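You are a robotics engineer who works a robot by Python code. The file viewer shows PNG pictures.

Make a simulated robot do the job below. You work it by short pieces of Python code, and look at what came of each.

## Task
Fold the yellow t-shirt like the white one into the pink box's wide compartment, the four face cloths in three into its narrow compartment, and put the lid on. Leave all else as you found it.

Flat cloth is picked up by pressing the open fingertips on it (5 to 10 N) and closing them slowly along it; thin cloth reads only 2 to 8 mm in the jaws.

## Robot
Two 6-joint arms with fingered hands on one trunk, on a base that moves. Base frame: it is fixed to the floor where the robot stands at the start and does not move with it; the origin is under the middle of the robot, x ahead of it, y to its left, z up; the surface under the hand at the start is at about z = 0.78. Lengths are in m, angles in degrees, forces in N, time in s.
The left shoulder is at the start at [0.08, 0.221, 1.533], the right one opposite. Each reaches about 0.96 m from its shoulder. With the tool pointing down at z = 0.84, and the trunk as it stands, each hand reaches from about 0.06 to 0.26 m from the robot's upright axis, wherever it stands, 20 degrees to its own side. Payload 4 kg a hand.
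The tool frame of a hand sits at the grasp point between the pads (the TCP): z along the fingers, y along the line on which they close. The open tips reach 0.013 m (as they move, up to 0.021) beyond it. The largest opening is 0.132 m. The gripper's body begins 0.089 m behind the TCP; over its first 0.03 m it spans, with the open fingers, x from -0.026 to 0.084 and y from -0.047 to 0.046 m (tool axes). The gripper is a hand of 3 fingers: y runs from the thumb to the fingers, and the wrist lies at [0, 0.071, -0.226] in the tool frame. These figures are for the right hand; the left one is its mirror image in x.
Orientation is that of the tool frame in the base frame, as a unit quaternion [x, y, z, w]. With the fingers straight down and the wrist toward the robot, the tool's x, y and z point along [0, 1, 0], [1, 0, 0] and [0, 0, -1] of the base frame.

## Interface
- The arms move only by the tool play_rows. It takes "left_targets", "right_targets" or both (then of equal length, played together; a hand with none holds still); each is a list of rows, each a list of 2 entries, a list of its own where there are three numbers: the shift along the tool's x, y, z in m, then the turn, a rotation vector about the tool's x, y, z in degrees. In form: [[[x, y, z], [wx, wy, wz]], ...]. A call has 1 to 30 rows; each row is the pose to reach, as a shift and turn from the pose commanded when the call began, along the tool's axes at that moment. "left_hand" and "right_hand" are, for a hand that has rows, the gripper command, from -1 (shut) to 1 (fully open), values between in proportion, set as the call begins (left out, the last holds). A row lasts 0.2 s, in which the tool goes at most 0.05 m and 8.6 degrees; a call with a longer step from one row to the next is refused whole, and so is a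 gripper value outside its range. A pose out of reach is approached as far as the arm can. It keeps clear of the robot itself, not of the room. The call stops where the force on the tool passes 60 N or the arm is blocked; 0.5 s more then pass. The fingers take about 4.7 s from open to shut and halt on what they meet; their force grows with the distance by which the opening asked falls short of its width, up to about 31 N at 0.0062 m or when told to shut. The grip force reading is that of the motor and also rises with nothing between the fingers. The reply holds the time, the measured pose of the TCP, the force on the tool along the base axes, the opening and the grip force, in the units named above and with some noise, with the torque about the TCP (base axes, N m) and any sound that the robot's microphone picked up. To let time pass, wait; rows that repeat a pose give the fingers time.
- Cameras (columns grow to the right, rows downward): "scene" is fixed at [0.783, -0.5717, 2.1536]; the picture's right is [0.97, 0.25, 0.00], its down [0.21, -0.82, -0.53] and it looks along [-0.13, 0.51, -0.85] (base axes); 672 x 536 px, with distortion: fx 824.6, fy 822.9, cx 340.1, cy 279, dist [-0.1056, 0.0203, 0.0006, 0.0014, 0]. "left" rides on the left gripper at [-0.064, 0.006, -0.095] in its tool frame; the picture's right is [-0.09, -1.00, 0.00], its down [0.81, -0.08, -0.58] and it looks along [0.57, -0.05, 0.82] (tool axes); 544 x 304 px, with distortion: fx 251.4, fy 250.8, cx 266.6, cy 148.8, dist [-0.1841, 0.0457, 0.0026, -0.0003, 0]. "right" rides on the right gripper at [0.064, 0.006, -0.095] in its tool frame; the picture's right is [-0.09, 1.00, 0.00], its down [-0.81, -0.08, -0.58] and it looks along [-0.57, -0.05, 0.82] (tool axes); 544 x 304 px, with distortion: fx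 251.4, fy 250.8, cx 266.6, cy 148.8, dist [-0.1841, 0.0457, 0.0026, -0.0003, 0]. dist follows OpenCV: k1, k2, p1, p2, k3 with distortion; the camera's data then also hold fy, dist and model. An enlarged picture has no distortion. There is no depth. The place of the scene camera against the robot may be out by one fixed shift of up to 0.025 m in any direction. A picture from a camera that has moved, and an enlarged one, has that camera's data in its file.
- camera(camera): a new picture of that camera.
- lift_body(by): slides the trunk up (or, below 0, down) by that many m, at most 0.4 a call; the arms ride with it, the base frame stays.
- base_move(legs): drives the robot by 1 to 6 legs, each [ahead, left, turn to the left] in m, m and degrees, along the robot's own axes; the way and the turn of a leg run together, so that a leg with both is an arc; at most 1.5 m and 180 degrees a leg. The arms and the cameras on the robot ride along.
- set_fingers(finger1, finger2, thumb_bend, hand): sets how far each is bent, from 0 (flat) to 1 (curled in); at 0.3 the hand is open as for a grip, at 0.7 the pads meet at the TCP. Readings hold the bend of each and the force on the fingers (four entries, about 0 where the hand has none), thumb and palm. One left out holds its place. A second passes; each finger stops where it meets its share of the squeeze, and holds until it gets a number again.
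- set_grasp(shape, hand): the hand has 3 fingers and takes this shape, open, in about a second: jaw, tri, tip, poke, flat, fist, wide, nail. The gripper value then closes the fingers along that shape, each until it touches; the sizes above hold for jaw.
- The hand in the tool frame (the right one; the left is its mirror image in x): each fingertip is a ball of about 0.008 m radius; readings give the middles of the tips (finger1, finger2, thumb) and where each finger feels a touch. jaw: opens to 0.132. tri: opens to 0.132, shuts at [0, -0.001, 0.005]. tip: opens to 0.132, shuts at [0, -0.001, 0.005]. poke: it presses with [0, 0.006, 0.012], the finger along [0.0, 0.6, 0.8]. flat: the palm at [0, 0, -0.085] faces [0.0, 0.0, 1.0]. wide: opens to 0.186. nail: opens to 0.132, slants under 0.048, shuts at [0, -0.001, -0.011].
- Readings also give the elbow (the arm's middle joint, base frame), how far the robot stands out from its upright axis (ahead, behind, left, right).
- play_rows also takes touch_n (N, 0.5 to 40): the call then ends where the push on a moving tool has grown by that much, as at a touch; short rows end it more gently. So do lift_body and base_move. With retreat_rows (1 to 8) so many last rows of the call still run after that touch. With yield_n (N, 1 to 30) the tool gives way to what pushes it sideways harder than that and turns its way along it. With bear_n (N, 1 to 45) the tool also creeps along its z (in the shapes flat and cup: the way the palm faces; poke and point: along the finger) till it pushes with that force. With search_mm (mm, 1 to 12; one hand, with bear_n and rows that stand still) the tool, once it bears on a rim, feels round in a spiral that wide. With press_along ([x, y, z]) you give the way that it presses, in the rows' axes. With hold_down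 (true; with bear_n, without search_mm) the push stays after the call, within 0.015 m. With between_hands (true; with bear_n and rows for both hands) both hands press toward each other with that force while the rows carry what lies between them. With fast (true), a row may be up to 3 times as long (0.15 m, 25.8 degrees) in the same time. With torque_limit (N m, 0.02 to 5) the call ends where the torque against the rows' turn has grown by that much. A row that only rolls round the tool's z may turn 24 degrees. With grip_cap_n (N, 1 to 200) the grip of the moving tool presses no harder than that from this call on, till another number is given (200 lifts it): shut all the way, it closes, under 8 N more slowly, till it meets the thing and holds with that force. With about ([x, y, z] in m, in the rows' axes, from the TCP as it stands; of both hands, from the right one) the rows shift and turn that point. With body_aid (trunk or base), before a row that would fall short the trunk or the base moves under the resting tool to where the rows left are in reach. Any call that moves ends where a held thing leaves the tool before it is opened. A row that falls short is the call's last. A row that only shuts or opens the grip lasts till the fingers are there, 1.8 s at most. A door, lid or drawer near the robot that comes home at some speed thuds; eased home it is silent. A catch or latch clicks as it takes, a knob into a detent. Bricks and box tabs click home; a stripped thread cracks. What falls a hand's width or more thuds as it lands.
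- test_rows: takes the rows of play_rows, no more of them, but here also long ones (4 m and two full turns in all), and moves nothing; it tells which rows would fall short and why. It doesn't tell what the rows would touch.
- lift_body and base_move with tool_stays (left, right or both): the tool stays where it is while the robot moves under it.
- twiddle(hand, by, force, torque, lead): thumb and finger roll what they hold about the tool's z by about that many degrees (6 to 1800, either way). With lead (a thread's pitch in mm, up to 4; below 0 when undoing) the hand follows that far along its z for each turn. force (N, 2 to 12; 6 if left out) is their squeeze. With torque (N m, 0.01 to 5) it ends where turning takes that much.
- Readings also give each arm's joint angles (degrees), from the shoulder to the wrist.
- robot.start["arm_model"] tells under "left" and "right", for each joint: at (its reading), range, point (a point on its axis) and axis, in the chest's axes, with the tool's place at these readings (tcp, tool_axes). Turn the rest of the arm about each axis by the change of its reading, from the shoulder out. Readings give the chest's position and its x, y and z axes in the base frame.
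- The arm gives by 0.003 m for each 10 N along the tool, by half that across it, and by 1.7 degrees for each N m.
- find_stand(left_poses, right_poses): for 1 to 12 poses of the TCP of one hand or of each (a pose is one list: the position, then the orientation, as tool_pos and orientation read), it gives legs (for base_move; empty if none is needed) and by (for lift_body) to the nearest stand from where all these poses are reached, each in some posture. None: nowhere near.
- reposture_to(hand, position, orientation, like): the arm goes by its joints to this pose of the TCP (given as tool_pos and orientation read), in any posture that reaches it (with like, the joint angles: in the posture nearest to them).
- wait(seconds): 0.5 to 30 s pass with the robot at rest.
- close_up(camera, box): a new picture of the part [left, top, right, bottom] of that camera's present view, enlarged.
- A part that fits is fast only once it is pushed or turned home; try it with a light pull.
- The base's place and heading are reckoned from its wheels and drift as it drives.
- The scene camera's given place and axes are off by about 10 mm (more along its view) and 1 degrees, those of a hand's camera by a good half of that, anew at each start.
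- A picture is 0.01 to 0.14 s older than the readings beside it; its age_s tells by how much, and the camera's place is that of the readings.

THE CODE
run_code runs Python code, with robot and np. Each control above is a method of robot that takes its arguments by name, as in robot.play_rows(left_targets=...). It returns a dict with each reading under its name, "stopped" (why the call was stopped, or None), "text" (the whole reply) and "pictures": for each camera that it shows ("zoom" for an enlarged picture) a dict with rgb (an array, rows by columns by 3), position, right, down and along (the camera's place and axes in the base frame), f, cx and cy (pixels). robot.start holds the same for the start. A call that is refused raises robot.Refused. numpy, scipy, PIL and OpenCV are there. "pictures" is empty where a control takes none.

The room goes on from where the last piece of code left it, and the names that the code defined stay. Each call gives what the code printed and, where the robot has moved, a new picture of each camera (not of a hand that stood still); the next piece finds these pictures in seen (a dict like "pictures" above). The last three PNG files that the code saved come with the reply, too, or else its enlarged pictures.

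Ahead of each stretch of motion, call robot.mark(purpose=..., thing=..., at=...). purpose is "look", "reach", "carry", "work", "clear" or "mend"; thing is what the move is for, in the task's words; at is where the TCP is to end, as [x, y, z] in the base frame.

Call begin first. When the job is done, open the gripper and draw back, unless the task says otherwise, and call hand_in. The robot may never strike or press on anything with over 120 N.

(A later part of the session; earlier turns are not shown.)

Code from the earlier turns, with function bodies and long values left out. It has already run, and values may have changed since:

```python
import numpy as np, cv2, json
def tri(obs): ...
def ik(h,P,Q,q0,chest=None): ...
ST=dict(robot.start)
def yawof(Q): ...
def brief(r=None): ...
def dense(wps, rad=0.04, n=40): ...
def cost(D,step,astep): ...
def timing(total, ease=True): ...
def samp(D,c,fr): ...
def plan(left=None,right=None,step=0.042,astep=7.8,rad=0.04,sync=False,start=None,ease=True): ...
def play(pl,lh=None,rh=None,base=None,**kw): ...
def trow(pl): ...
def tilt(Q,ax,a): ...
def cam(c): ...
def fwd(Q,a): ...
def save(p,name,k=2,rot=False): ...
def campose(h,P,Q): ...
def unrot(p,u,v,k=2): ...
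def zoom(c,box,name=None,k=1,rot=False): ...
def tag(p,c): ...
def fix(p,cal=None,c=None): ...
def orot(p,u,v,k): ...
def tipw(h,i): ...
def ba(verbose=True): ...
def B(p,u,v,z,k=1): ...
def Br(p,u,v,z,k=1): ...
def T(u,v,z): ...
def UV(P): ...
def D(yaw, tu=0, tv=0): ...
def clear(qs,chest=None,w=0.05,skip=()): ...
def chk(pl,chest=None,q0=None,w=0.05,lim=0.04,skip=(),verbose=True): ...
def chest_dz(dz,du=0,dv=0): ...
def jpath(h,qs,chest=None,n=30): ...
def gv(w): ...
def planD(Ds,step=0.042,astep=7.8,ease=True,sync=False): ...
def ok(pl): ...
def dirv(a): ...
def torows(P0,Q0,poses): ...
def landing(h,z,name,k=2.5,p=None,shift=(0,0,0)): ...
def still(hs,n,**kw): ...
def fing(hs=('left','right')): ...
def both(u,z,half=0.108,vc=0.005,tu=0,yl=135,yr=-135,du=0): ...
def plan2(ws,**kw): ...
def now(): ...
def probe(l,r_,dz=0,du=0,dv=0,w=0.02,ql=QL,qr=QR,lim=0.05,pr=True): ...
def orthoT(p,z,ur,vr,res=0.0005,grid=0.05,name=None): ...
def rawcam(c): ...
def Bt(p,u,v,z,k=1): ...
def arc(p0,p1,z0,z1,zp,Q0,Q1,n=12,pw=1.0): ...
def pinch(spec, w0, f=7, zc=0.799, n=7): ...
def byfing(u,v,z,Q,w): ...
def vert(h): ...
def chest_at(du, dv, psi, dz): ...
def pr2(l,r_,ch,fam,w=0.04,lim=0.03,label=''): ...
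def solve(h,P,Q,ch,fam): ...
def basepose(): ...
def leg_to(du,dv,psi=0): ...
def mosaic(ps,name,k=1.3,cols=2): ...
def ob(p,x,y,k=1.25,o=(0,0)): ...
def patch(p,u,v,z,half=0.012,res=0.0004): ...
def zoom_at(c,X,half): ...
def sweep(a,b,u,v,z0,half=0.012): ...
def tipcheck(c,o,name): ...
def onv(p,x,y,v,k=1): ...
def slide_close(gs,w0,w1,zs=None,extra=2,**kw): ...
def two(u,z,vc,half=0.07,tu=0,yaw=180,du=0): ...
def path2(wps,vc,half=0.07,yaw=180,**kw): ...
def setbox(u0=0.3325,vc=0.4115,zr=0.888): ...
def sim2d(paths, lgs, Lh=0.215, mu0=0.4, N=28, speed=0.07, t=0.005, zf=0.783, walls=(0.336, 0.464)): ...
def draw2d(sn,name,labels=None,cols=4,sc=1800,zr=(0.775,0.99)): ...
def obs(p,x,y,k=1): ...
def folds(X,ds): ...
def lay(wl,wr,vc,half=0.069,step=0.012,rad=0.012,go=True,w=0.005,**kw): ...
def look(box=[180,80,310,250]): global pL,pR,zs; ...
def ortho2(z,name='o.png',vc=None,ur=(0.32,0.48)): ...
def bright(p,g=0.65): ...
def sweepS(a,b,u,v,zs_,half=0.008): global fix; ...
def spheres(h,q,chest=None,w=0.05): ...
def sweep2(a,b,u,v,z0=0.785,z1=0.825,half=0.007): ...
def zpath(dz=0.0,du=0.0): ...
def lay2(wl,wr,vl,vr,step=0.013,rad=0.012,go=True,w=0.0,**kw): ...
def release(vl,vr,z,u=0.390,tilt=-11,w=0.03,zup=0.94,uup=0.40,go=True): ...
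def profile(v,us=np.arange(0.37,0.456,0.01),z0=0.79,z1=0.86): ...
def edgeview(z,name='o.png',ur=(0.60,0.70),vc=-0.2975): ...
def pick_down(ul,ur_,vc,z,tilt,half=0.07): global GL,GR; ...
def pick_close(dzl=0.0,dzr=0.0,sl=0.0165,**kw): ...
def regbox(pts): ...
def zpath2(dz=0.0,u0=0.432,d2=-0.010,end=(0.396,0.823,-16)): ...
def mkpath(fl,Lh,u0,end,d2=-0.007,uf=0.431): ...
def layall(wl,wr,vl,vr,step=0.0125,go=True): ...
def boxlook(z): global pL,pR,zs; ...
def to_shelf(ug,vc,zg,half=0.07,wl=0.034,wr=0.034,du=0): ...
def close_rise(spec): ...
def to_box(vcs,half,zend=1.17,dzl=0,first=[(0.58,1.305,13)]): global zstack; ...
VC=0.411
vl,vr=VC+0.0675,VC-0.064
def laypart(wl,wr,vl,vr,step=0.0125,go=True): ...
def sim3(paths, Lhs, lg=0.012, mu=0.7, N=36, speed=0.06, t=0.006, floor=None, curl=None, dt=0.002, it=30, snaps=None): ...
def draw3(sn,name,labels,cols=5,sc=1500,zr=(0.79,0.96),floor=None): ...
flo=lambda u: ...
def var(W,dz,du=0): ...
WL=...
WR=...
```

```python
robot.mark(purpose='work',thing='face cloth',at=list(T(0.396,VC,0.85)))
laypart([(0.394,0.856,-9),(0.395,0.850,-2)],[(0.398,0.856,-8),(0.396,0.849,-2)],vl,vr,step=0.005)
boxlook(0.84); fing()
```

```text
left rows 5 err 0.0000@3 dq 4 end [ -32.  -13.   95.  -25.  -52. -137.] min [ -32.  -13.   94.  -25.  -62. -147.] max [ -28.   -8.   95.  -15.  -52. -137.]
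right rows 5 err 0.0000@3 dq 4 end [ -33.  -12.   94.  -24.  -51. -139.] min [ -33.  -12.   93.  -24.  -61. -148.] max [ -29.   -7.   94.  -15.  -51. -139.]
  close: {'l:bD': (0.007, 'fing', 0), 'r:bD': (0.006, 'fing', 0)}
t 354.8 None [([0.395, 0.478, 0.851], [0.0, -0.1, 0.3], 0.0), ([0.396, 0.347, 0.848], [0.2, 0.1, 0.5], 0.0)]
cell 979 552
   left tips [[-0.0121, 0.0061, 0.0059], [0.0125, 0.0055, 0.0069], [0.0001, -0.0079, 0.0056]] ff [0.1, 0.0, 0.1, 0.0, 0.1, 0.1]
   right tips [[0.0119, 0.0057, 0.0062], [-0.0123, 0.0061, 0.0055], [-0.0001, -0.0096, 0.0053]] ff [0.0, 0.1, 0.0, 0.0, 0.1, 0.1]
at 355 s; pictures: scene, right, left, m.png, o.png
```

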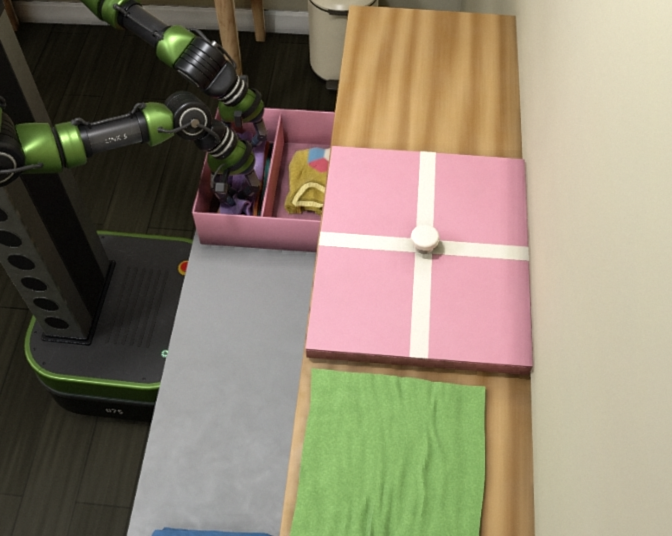

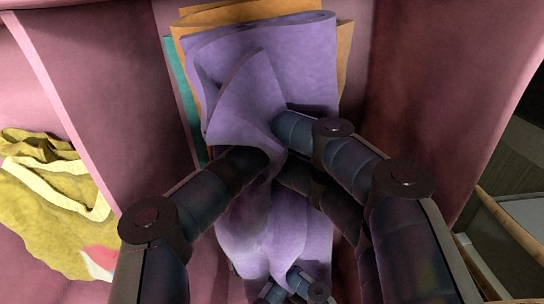

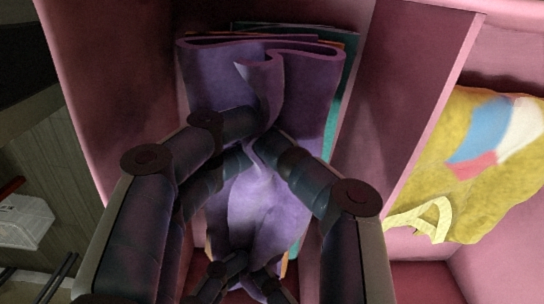

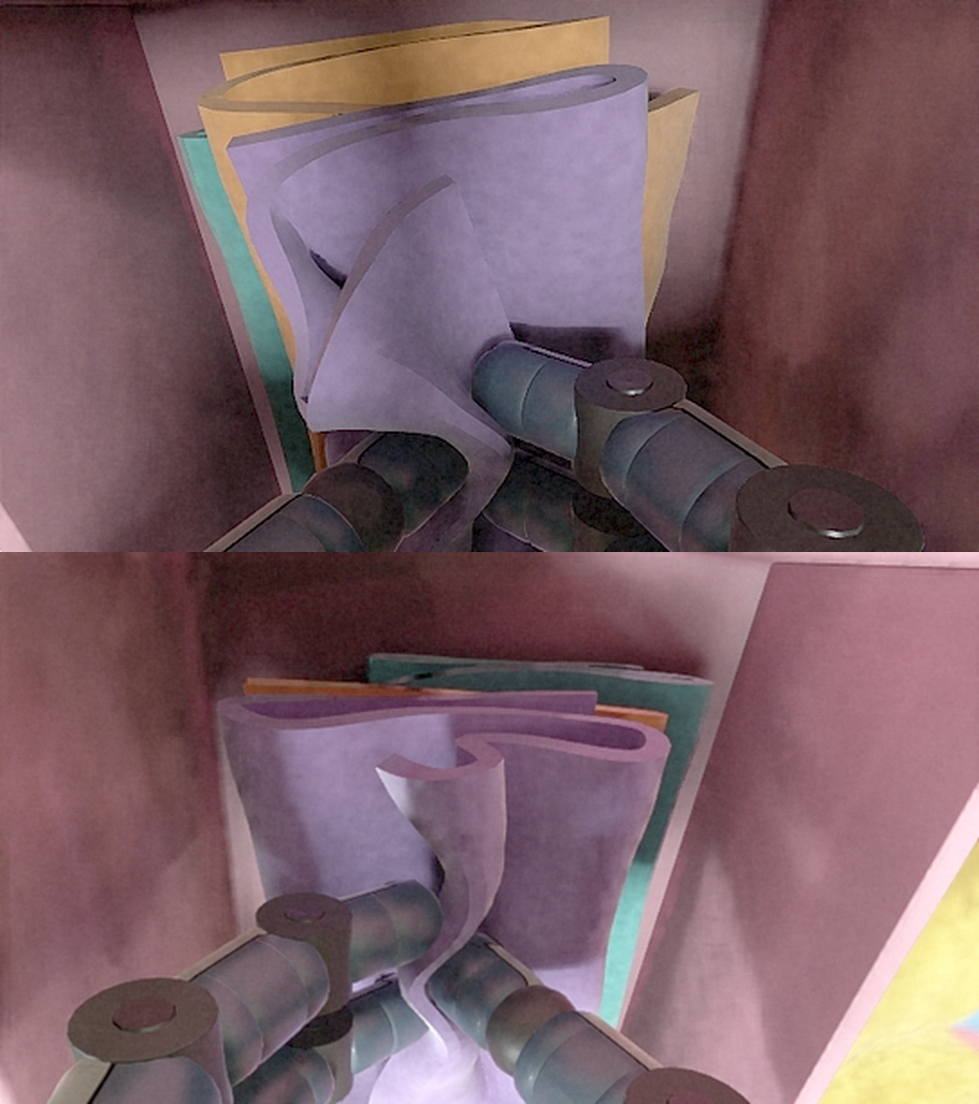

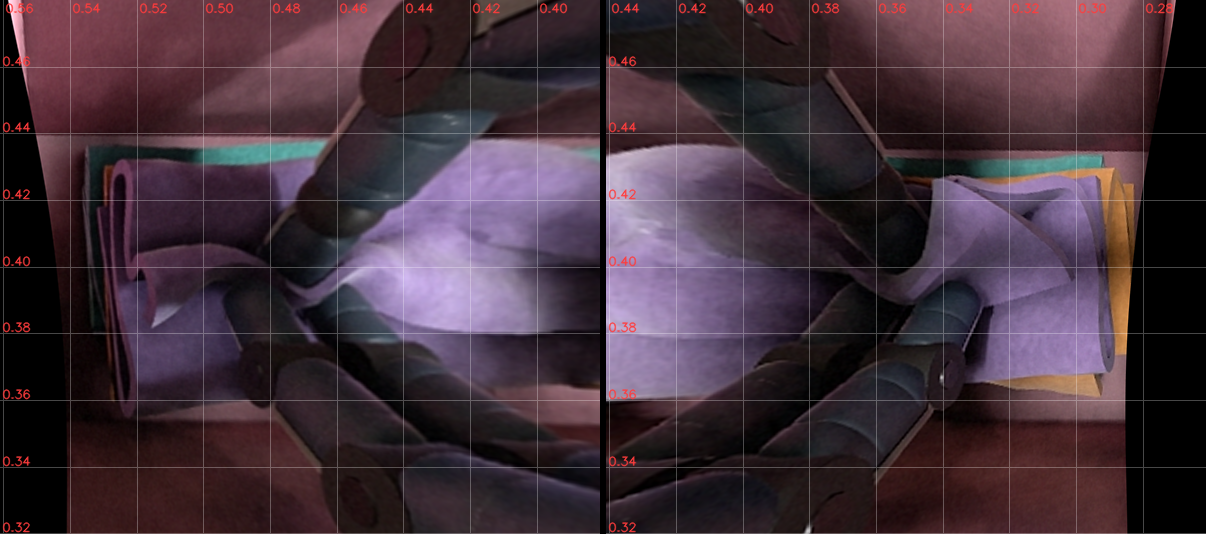

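```python
fr=np.minimum(1,np.arange(1,9)/6)
pl={'left':[(T(0.395-0.006*f,vl,0.851+0.009*f),D(180,-2-9*f)) for f in fr],'right':[(T(0.396-0.001*f,vr,0.848+0.0005*f),D(180,-2)) for f in fr]}
chk(pl,w=0.036,lim=0.012)
r=play(pl,lh=gv(0.028),rh=gv(0.038)); brief(r); fing()
boxlook(0.84)
```

```text
left rows 8 err 0.0000@2 dq 2 end [ -29.   -9.   95.  -16.  -61. -145.] min [ -31.  -12.   95.  -23.  -61. -145.] max [ -29.   -9.   96.  -16.  -54. -138.]
right rows 8 err 0.0000@0 dq 0 end [ -33.  -12.   94.  -24.  -51. -139.] min [ -33.  -12.   94.  -24.  -51. -139.] max [ -33.  -12.   94.  -24.  -51. -139.]
  close: {'l:bN': (0.009, 'fing', 0), 'l:bD': (0.005, 'fing', 0), 'r:bN': (0.006, 'fing', 1), 'r:bD': (0.003, 'fing', 1)}
t 356.5 stopped None
  left [0.3192, 0.5281, 0.8597] yaw -172.0 z [-0.19 -0.03 -0.98] F [-0.3, -0.4, -0.5] w 0.0291 gf 0.0 q [-28.8, -9.7, 0.0, 95.6, -16.3, -61.2, -145.0]
  right [0.3431, 0.3993, 0.8487] yaw -172.2 z [-0.03 -0.01 -1.  ] F [-0.5, 0.8, -0.4] w 0.0384 gf 0.1 q [-33.1, -11.9, 0.0, 94.5, -24.7, -51.5, -138.1]
   left tips [[-0.0119, 0.0237, 0.0044], [0.012, 0.022, 0.0046], [-0.0002, -0.0225, 0.0037]] ff [0.1, 0.0, 0.0, 0.0, 0.0, 0.0]
   right tips [[0.0124, 0.0271, 0.0053], [-0.0114, 0.0261, 0.0047], [-0.0007, -0.0278, 0.005]] ff [0.0, 0.1, 0.0, 0.1, 0.0, 0.1]
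cell 979 552
at 357 s; pictures: scene, right, left, m.png, o.png
```

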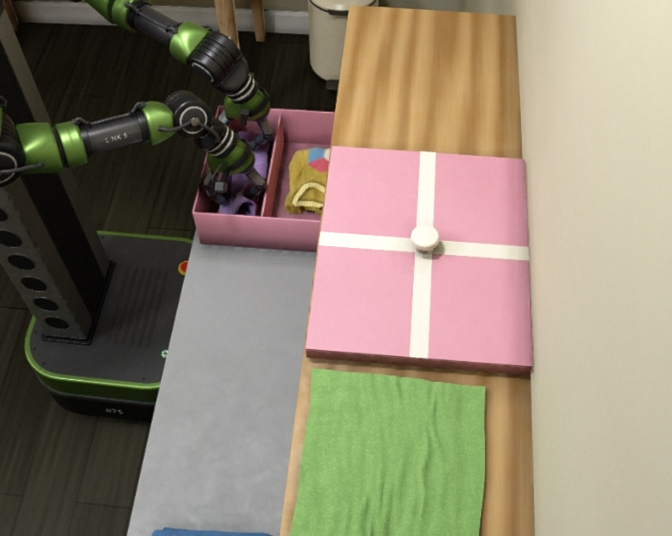

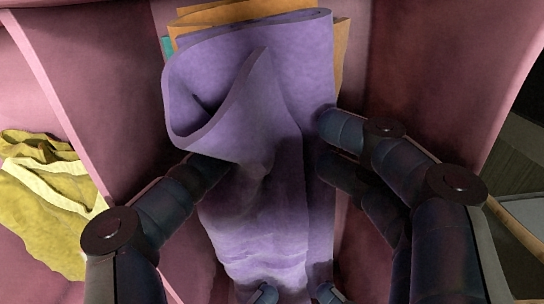

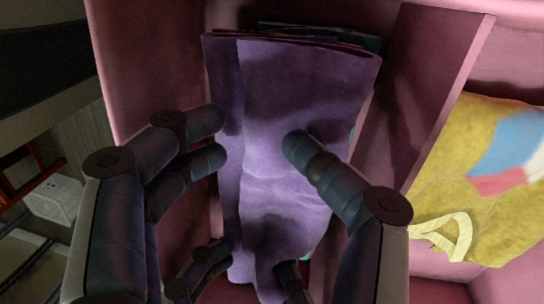

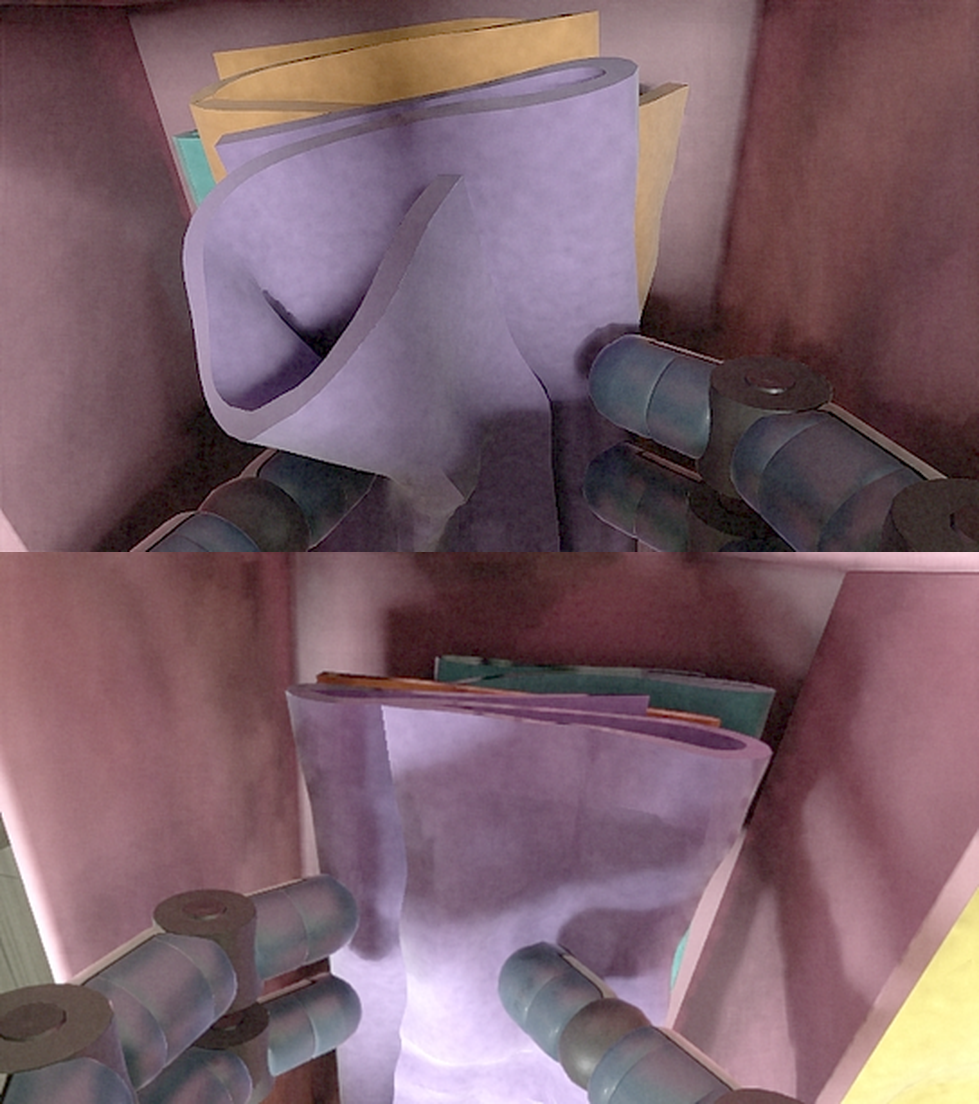

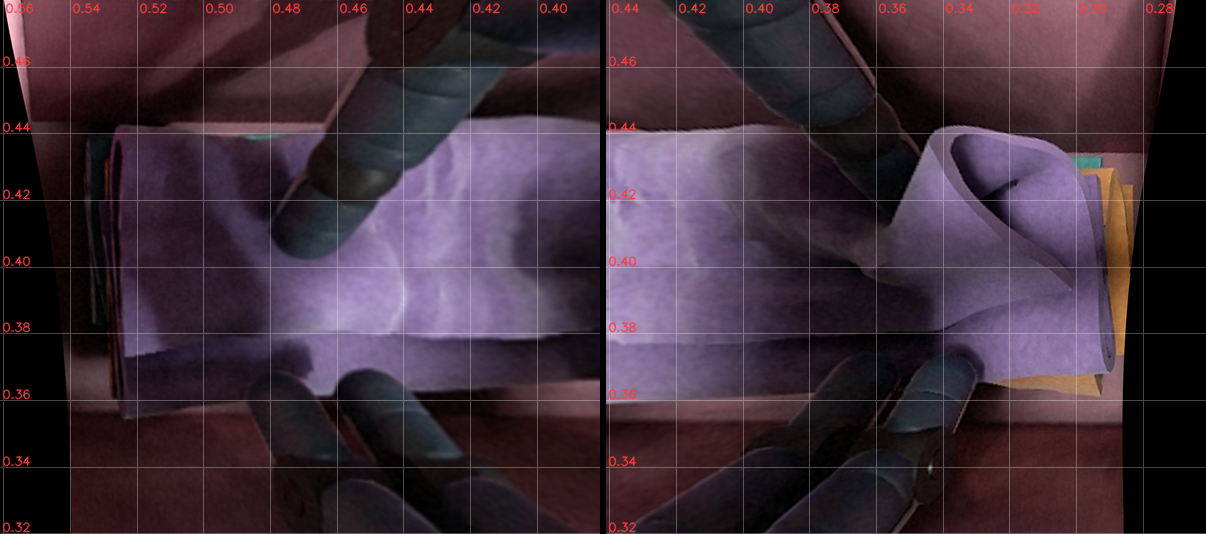

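```python
robot.mark(purpose='clear',thing='face cloth',at=list(T(0.40,VC,0.96)))
pl=plan(left=[(T(0.390,vl,0.90),D(180,-8)),(T(0.40,VC+0.07,0.96),D(180,0))],right=[(T(0.396,vr+0.003,0.895),D(180,-2)),(T(0.40,VC-0.07,0.96),D(180,0))],step=0.018,sync=True,rad=0.02)
chk(pl,w=0.038,lim=0.012)
if ok(pl):
    r=play(pl,lh=gv(0.034),rh=gv(0.034)); brief(r)
boxlook(0.84)
```

```text
left rows 8 err 0.0000@5 dq 3 end [ -32.  -15.  115.  -22.  -67. -144.] min [ -32.  -15.   97.  -22.  -67. -145.] max [ -29.  -10.  115.  -16.  -62. -144.]
right rows 8 err 0.0000@5 dq 3 end [ -32.  -14.  114.  -21.  -66. -147.] min [ -33.  -14.   96.  -24.  -66. -147.] max [ -32.  -12.  114.  -21.  -53. -139.]
  close: {'l:bD': (0.011, 'fing', 0), 'r:bN': (0.011, 'fing', 0), 'r:bD': (0.009, 'tip', 0)}
t 358.9 stopped None
  left [0.3287, 0.5323, 0.96] yaw -172.0 z [-0.  0. -1.] F [-0.3, 0.2, -0.1] w 0.0342 gf 0.0 q [-31.9, -15.1, 0.0, 115.5, -22.7, -67.1, -144.1]
  right [0.3485, 0.3926, 0.9597] yaw -171.8 z [-0.  0. -1.] F [0.4, 0.8, -0.3] w 0.0333 gf 0.1 q [-31.8, -14.3, 0.0, 114.8, -20.5, -66.1, -147.3]
cell 979 552
at 359 s; pictures: scene, right, left, m.png, o.png
```

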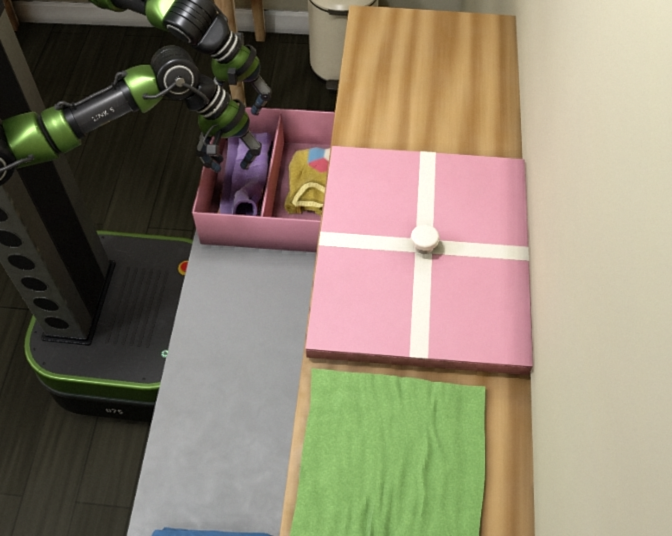

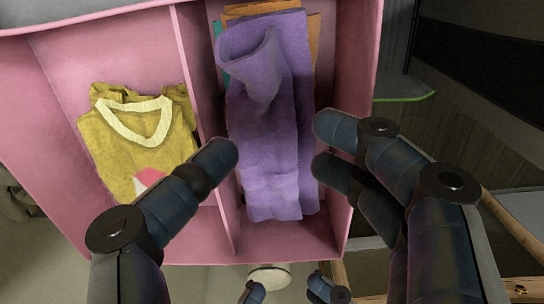

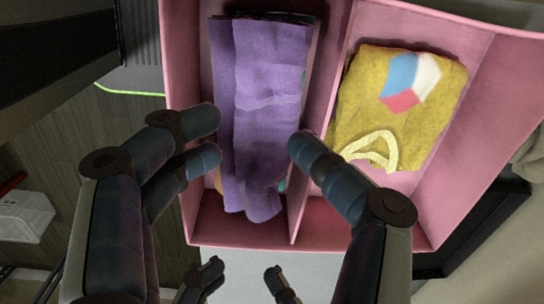

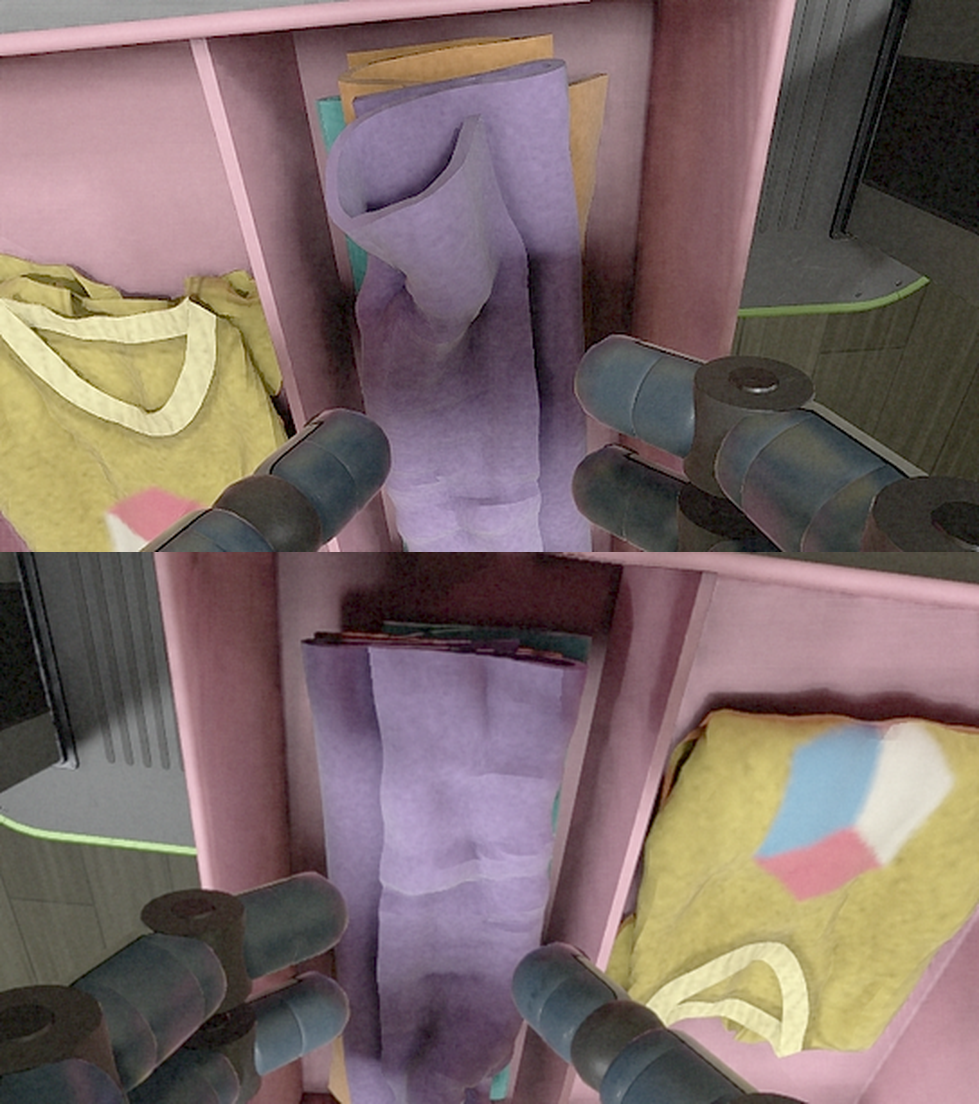

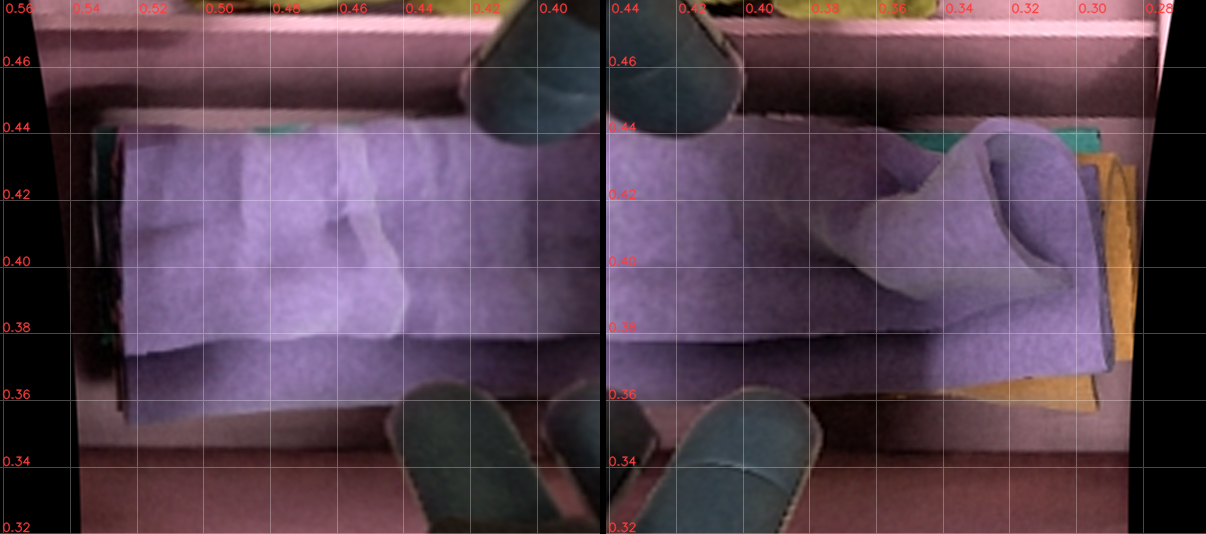

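```python
zs=zoom('scene',[205,160,295,232],'s.png',1.4)
a=zoom('right',[190,0,350,130]); c=zoom('left',[190,140,330,240]); 
save(bright(a,0.6),'a.png',2); save(bright(c,0.6),'c.png',2); print(a['rgb'].shape,c['rgb'].shape)
```

```text
(307, 544, 3) (307, 544, 3)
at 359 s; pictures: s.png, a.png, c.png
```

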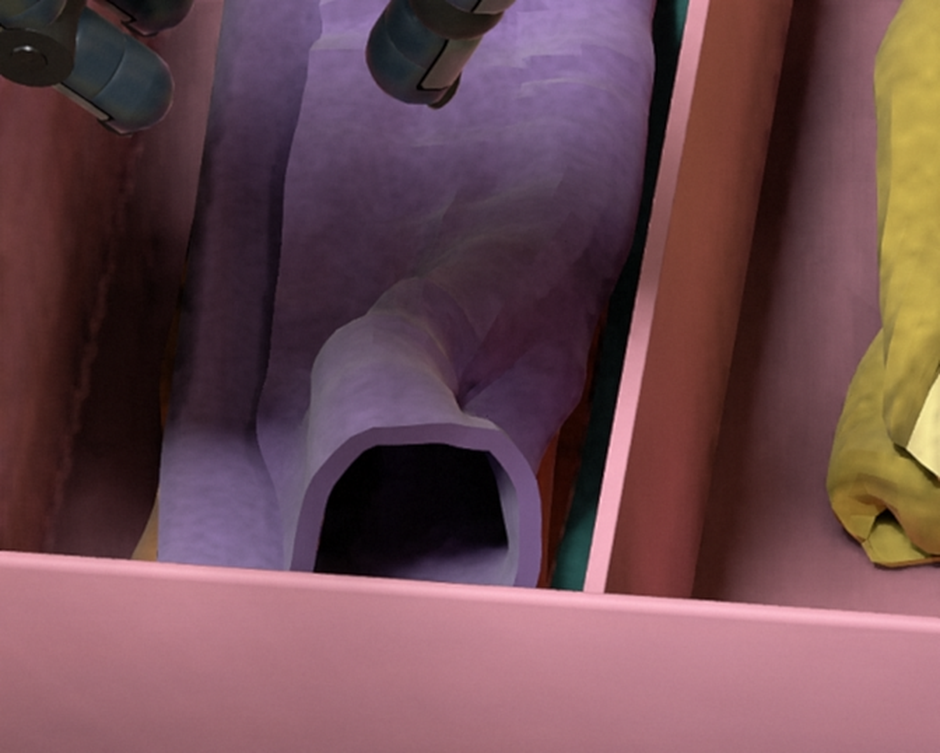

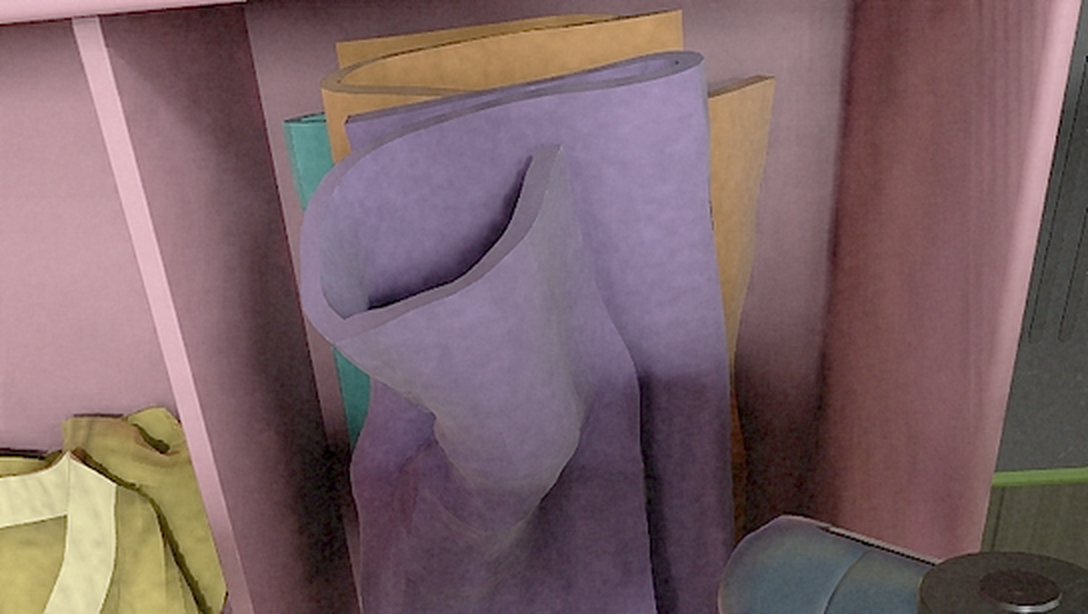

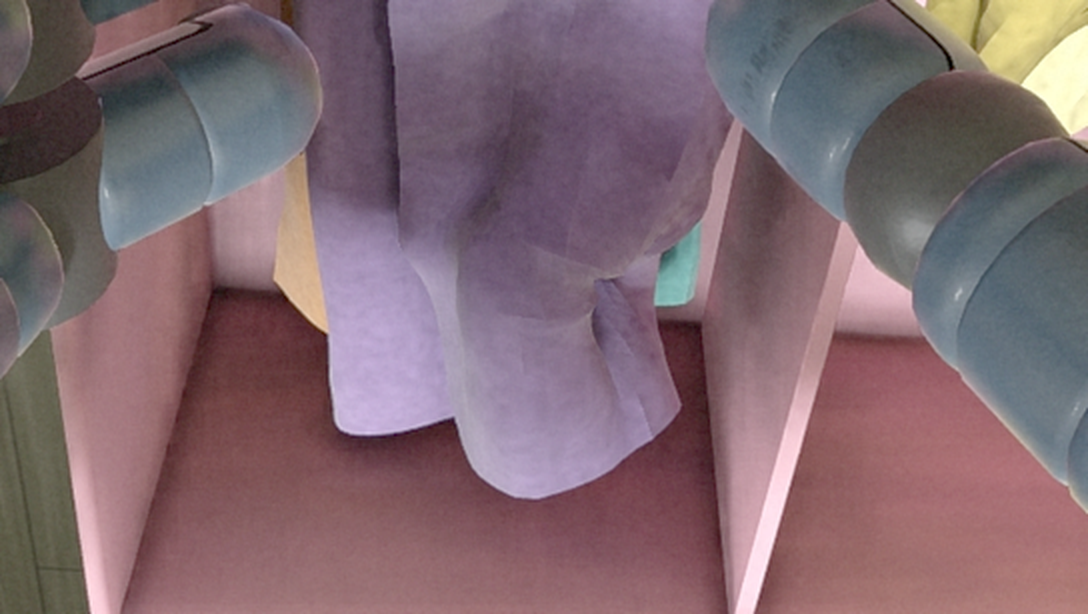

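```python
for nm,A,S,C in [('top',(420,300),(420,433),(528,492)),('farcorner',(343,335),(497,432),None),('dent',(436,420),(463,400),(596,300))]:
    o=[ob(a,*A,2),obs(zs,*S,1.4)]+([ob(c,*C,2)] if C else [])
    X,e=tri(o); print(nm,UV(X).round(4),np.round(e,4))
    if C: X,e=tri([o[0],o[2]]); print('   hands',UV(X).round(4),np.round(e,4))
print('hem corner',Bt(fix(a),546,147,0.838,2).round(4),'hem',Bt(fix(a),637,375,0.84,2).round(4),'near',Bt(fix(a),703,58,0.835,2).round(4),'divider',Bt(fix(a),103,18,0.883,2).round(4),'foot',Bt(fix(a),247,5,0.7865,2).round(4))
```

```text
top [0.4177 0.3148 0.8749] [0.0019 0.0063 0.0062]
   hands [0.4144 0.3159 0.8785] [0.0028 0.0028]
farcorner [0.4347 0.3263 0.8585] [0.0007 0.0007]
dent [0.4228 0.343  0.8502] [0.0033 0.0032 0.0014]
   hands [0.4213 0.3445 0.8536] [0.001 0.001]
hem corner [0.3997 0.2968 0.838 ] hem [0.3848 0.3375 0.84  ] near [0.3722 0.2857 0.835 ] divider [0.4557 0.2716 0.883 ] foot [0.4591 0.2729 0.7865]
at 359 s; pictures: none, as the robot has not moved
```

```python
vp=0.321
W=[(0.392,0.33,0.925,0),(0.380,vp,0.885,0),(0.388,vp,0.866,3),(0.410,vp,0.856,13),(0.411,vp,0.845,14),(0.399,vp,0.844,5),(0.388,vp,0.845,-4),(0.386,vp,0.862,-4),(0.388,vp+0.005,0.90,-2),(0.40,VC-0.07,0.96,0)]
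Wp=[(T(u_,v_,z_),D(180,t_)) for u_,v_,z_,t_ in W]
pa=plan(right=Wp[:2],step=0.014,rad=0.02,ease=False); pb=plan(right=Wp[2:7],step=0.008,astep=4,rad=0.006,start={'right':Wp[1]},ease=False)
pl={'right':pa['right']+pb['right']}; print(len(pa['right']),len(pb['right']))
chk(pl,w=0.0,lim=0.012); print(ok(pl))
```

```text
6 12
right rows 18 err 0.0000@10 dq 6 end [ -28.  -13.   95.  -20.  -51. -145.] min [ -33.  -18.   95.  -45.  -64. -147.] max [ -28.  -13.  113.  -20.  -36. -121.]
  close: {'r:bN': (0.009, 'fing', 17)}
True
at 359 s; pictures: scene
```

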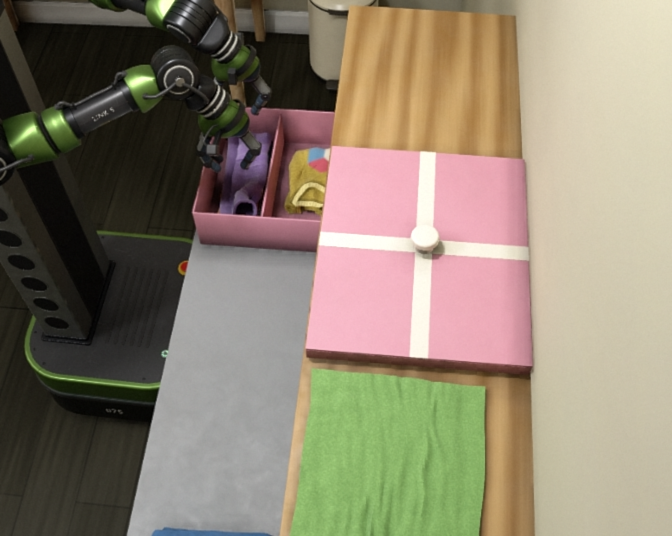

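```python
robot.mark(purpose='mend',thing='face cloth',at=list(Wp[4][0]))
pb=plan(right=Wp[2:5],step=0.008,astep=4,rad=0.006,start={'right':Wp[1]},ease=False)
pl={'right':pa['right']+pb['right']}
r=play(pl,rh=gv(0.002)); brief(r); fing()
pL=rawcam('left'); pR=rawcam('right')
a=zoom('right',[120,0,430,190]); c=zoom('left',[170,120,350,250]); mosaic([bright(x,0.6) for x in(a,c)],'m.png',1.8,1)
```

```text
t 361.9 stopped None
  left [0.3287, 0.5321, 0.9601] yaw -172.0 z [-0.  0. -1.] F [-0.1, 0.0, -0.1] w 0.0342 gf 0.0 q [-31.9, -15.1, 0.0, 115.5, -22.6, -67.1, -144.1]
  right [0.3625, 0.3752, 0.8452] yaw -172.0 z [ 0.24  0.03 -0.97] F [0.9, 0.2, 1.9] w 0.0 gf 11.7 q [-33.1, -18.2, 0.0, 94.4, -46.5, -35.9, -119.8]
   left tips [[-0.0127, 0.025, 0.0054], [0.0124, 0.0251, 0.006], [0.0, -0.0261, 0.0036]] ff [0.1, 0.0, 0.1, 0.0, 0.0, 0.0]
   right tips [[0.0116, 0.0022, 0.0054], [-0.0117, 0.003, 0.0043], [-0.0002, -0.0029, 0.0032]] ff [0.0, 0.1, 0.0, 0.0, 0.1, 0.0]
cell 979 552
at 362 s; pictures: scene, right, m.png
```

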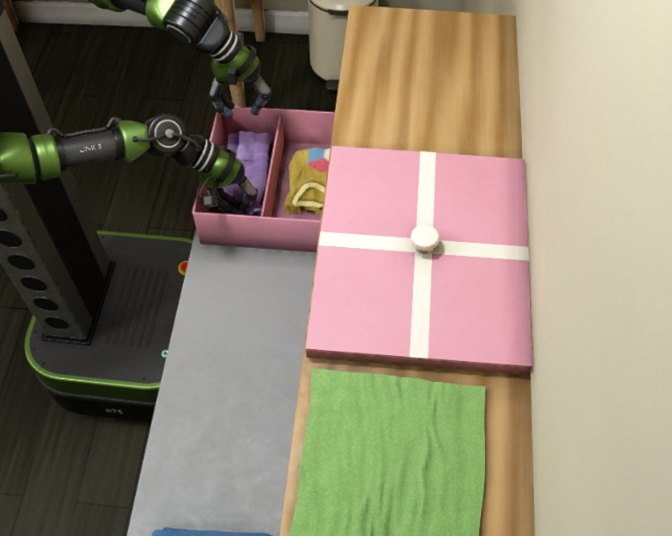

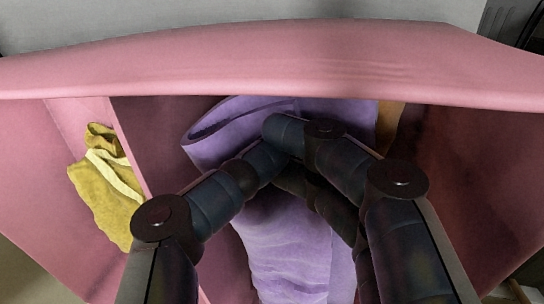

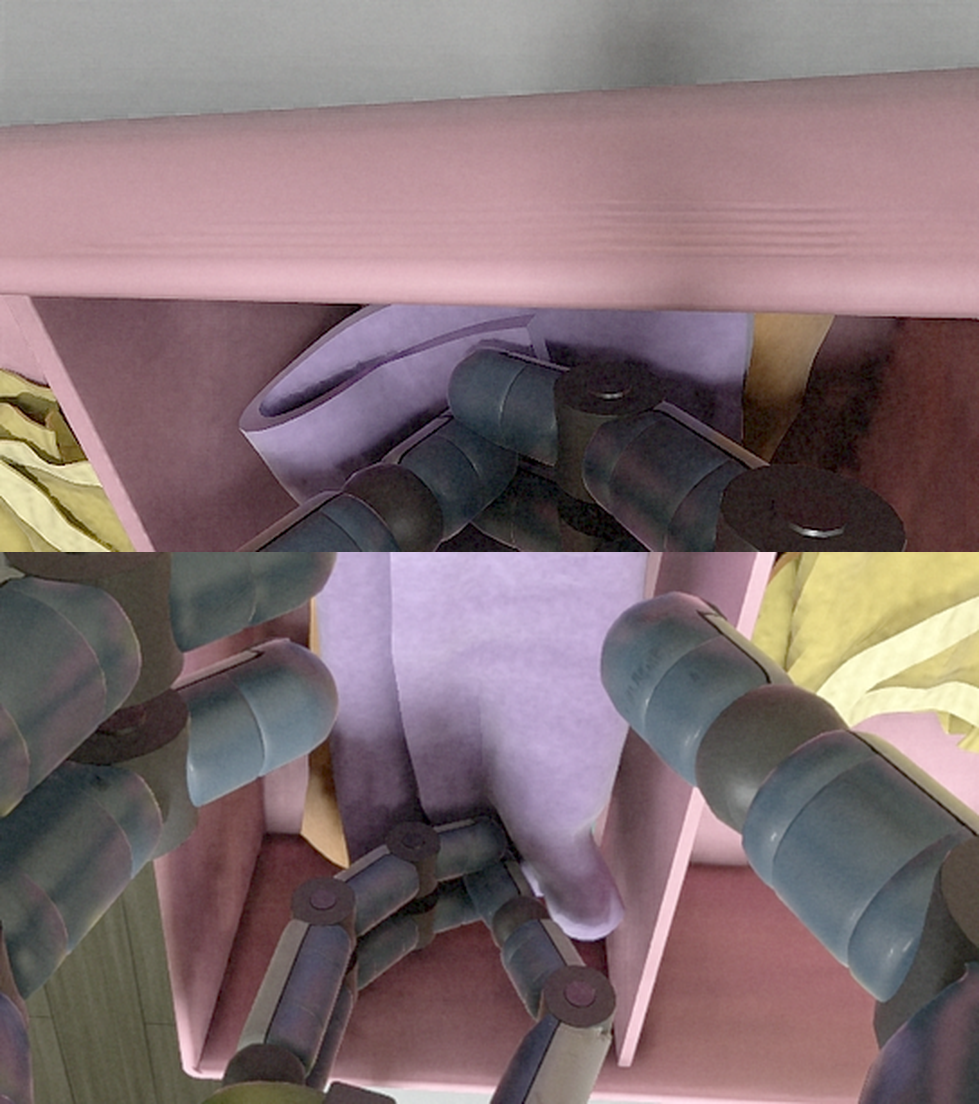

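```python
W=[(0.399,vp,0.8455,6),(0.389,vp,0.847,-1),(0.389,vp,0.864,-2),(0.392,vp+0.005,0.90,-1),(0.40,VC-0.07,0.96,0)]
Wp=[(T(u_,v_,z_),D(180,t_)) for u_,v_,z_,t_ in W]
pa=plan(right=Wp[:3],step=0.007,astep=4,rad=0.004,ease=False); pb=plan(right=Wp[3:],step=0.022,rad=0.02,start={'right':Wp[2]})
pl={'right':pa['right']+pb['right']}
chk(pl,w=0.0,lim=0.012)
if ok(pl):
    r=play(pl); brief(r)
boxlook(0.84)
```

```text
right rows 13 err 0.0000@9 dq 6 end [ -32.  -14.  114.  -21.  -66. -147.] min [ -32.  -17.   95.  -39.  -66. -147.] max [ -29.  -14.  114.  -21.  -38. -127.]
  close: {'r:bN': (0.008, 'fing', 3)}
t 367.6 stopped None
  left [0.3288, 0.5321, 0.9601] yaw -172.0 z [-0.  0. -1.] F [-0.1, -0.1, -0.4] w 0.0342 gf 0.0 q [-31.9, -15.1, 0.0, 115.5, -22.6, -67.1, -144.1]
  right [0.3487, 0.3933, 0.9602] yaw -172.1 z [ 0.  0. -1.] F [0.6, 0.2, -0.9] w 0.0 gf 2.8 q [-32.0, -14.3, 0.0, 114.9, -20.9, -66.0, -146.8]
cell 979 552
at 368 s; pictures: scene, right, m.png, o.png
```

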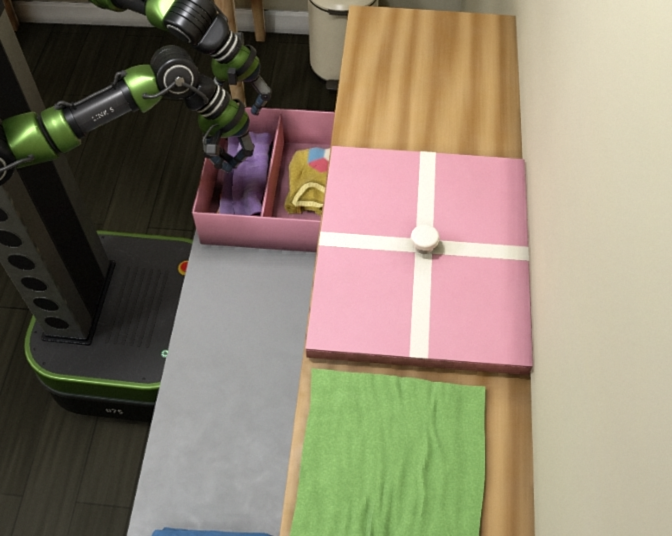

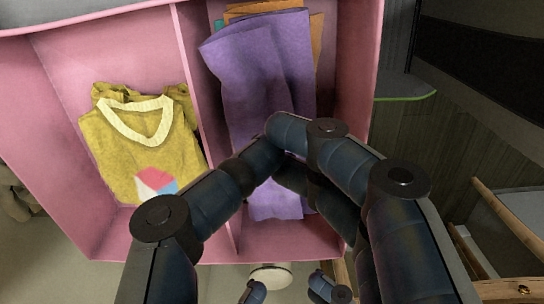

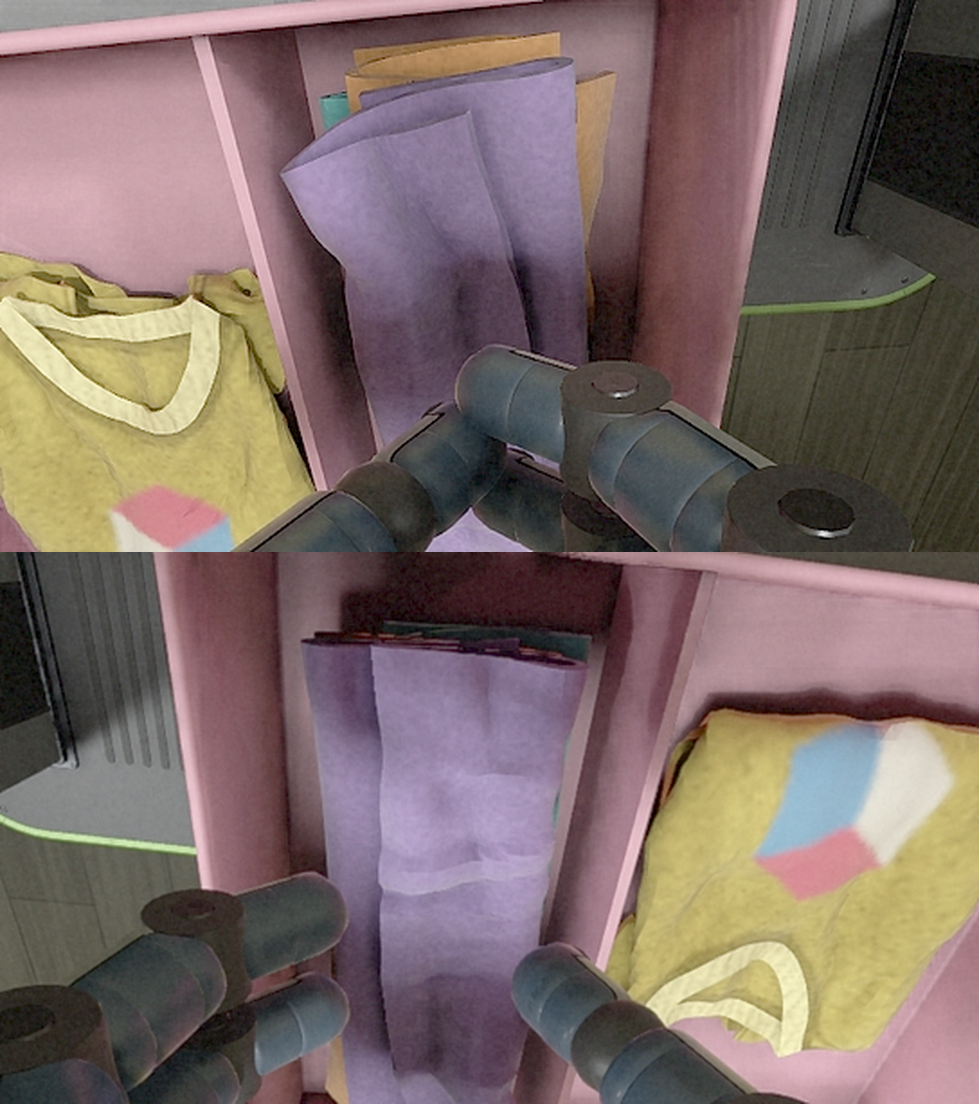

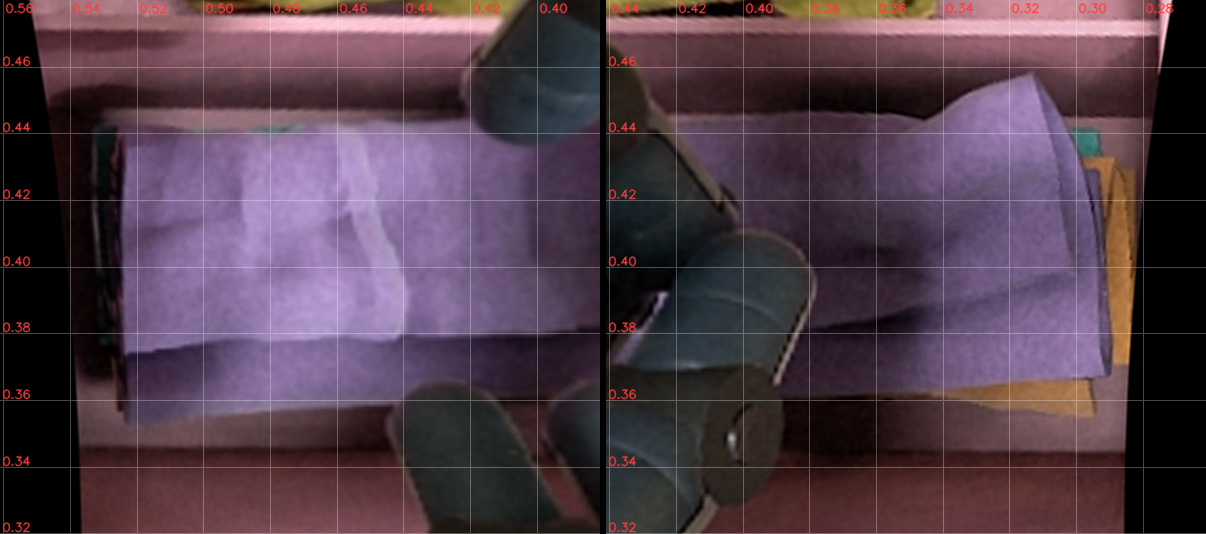

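```python
for v_ in (0.48,0.45,0.42,0.39,0.36,0.33): profile(v_,np.arange(0.37,0.445,0.012),0.81,0.88)
zg=zoom('scene',[280,350,512,536],'s.png',1.4)
```

```text
v 0.48 0.370:0.8680(0.7) 0.382:0.8690(0.9) 0.394:0.8510(0.8) 0.406:0.8455(0.6) 0.418:0.8665(0.6) 0.430:0.8705(0.8) 0.442:0.8405(0.7)
v 0.45 0.370:0.8610(0.8) 0.382:0.8635(0.7) 0.394:0.8150(0.6) 0.406:0.8255(0.6) 0.418:0.8325(0.7) 0.430:0.8780(0.7) 0.442:0.8510(0.7)
v 0.42 0.370:0.8795(0.6) 0.382:0.8780(0.7) 0.394:0.8745(0.6) 0.406:0.8660(0.5) 0.418:0.8170(0.5) 0.430:0.8545(0.5) 0.442:0.8305(0.9)
v 0.39 0.370:0.8110(0.9) 0.382:0.8130(0.9) 0.394:0.8290(0.7) 0.406:0.8230(0.7) 0.418:0.8435(0.8) 0.430:0.8465(0.9) 0.442:0.8675(0.9)
v 0.36 0.370:0.8335(0.9) 0.382:0.8370(0.9) 0.394:0.8380(0.5) 0.406:0.8485(0.9) 0.418:0.8220(0.6) 0.430:0.8585(0.9) 0.442:0.8440(0.9)
v 0.33 0.370:0.8245(0.7) 0.382:0.8415(0.7) 0.394:0.8400(0.8) 0.406:0.8385(0.9) 0.418:0.8225(0.7) 0.430:0.8595(0.6) 0.442:0.8170(0.8)
at 383 s; pictures: s.png
```

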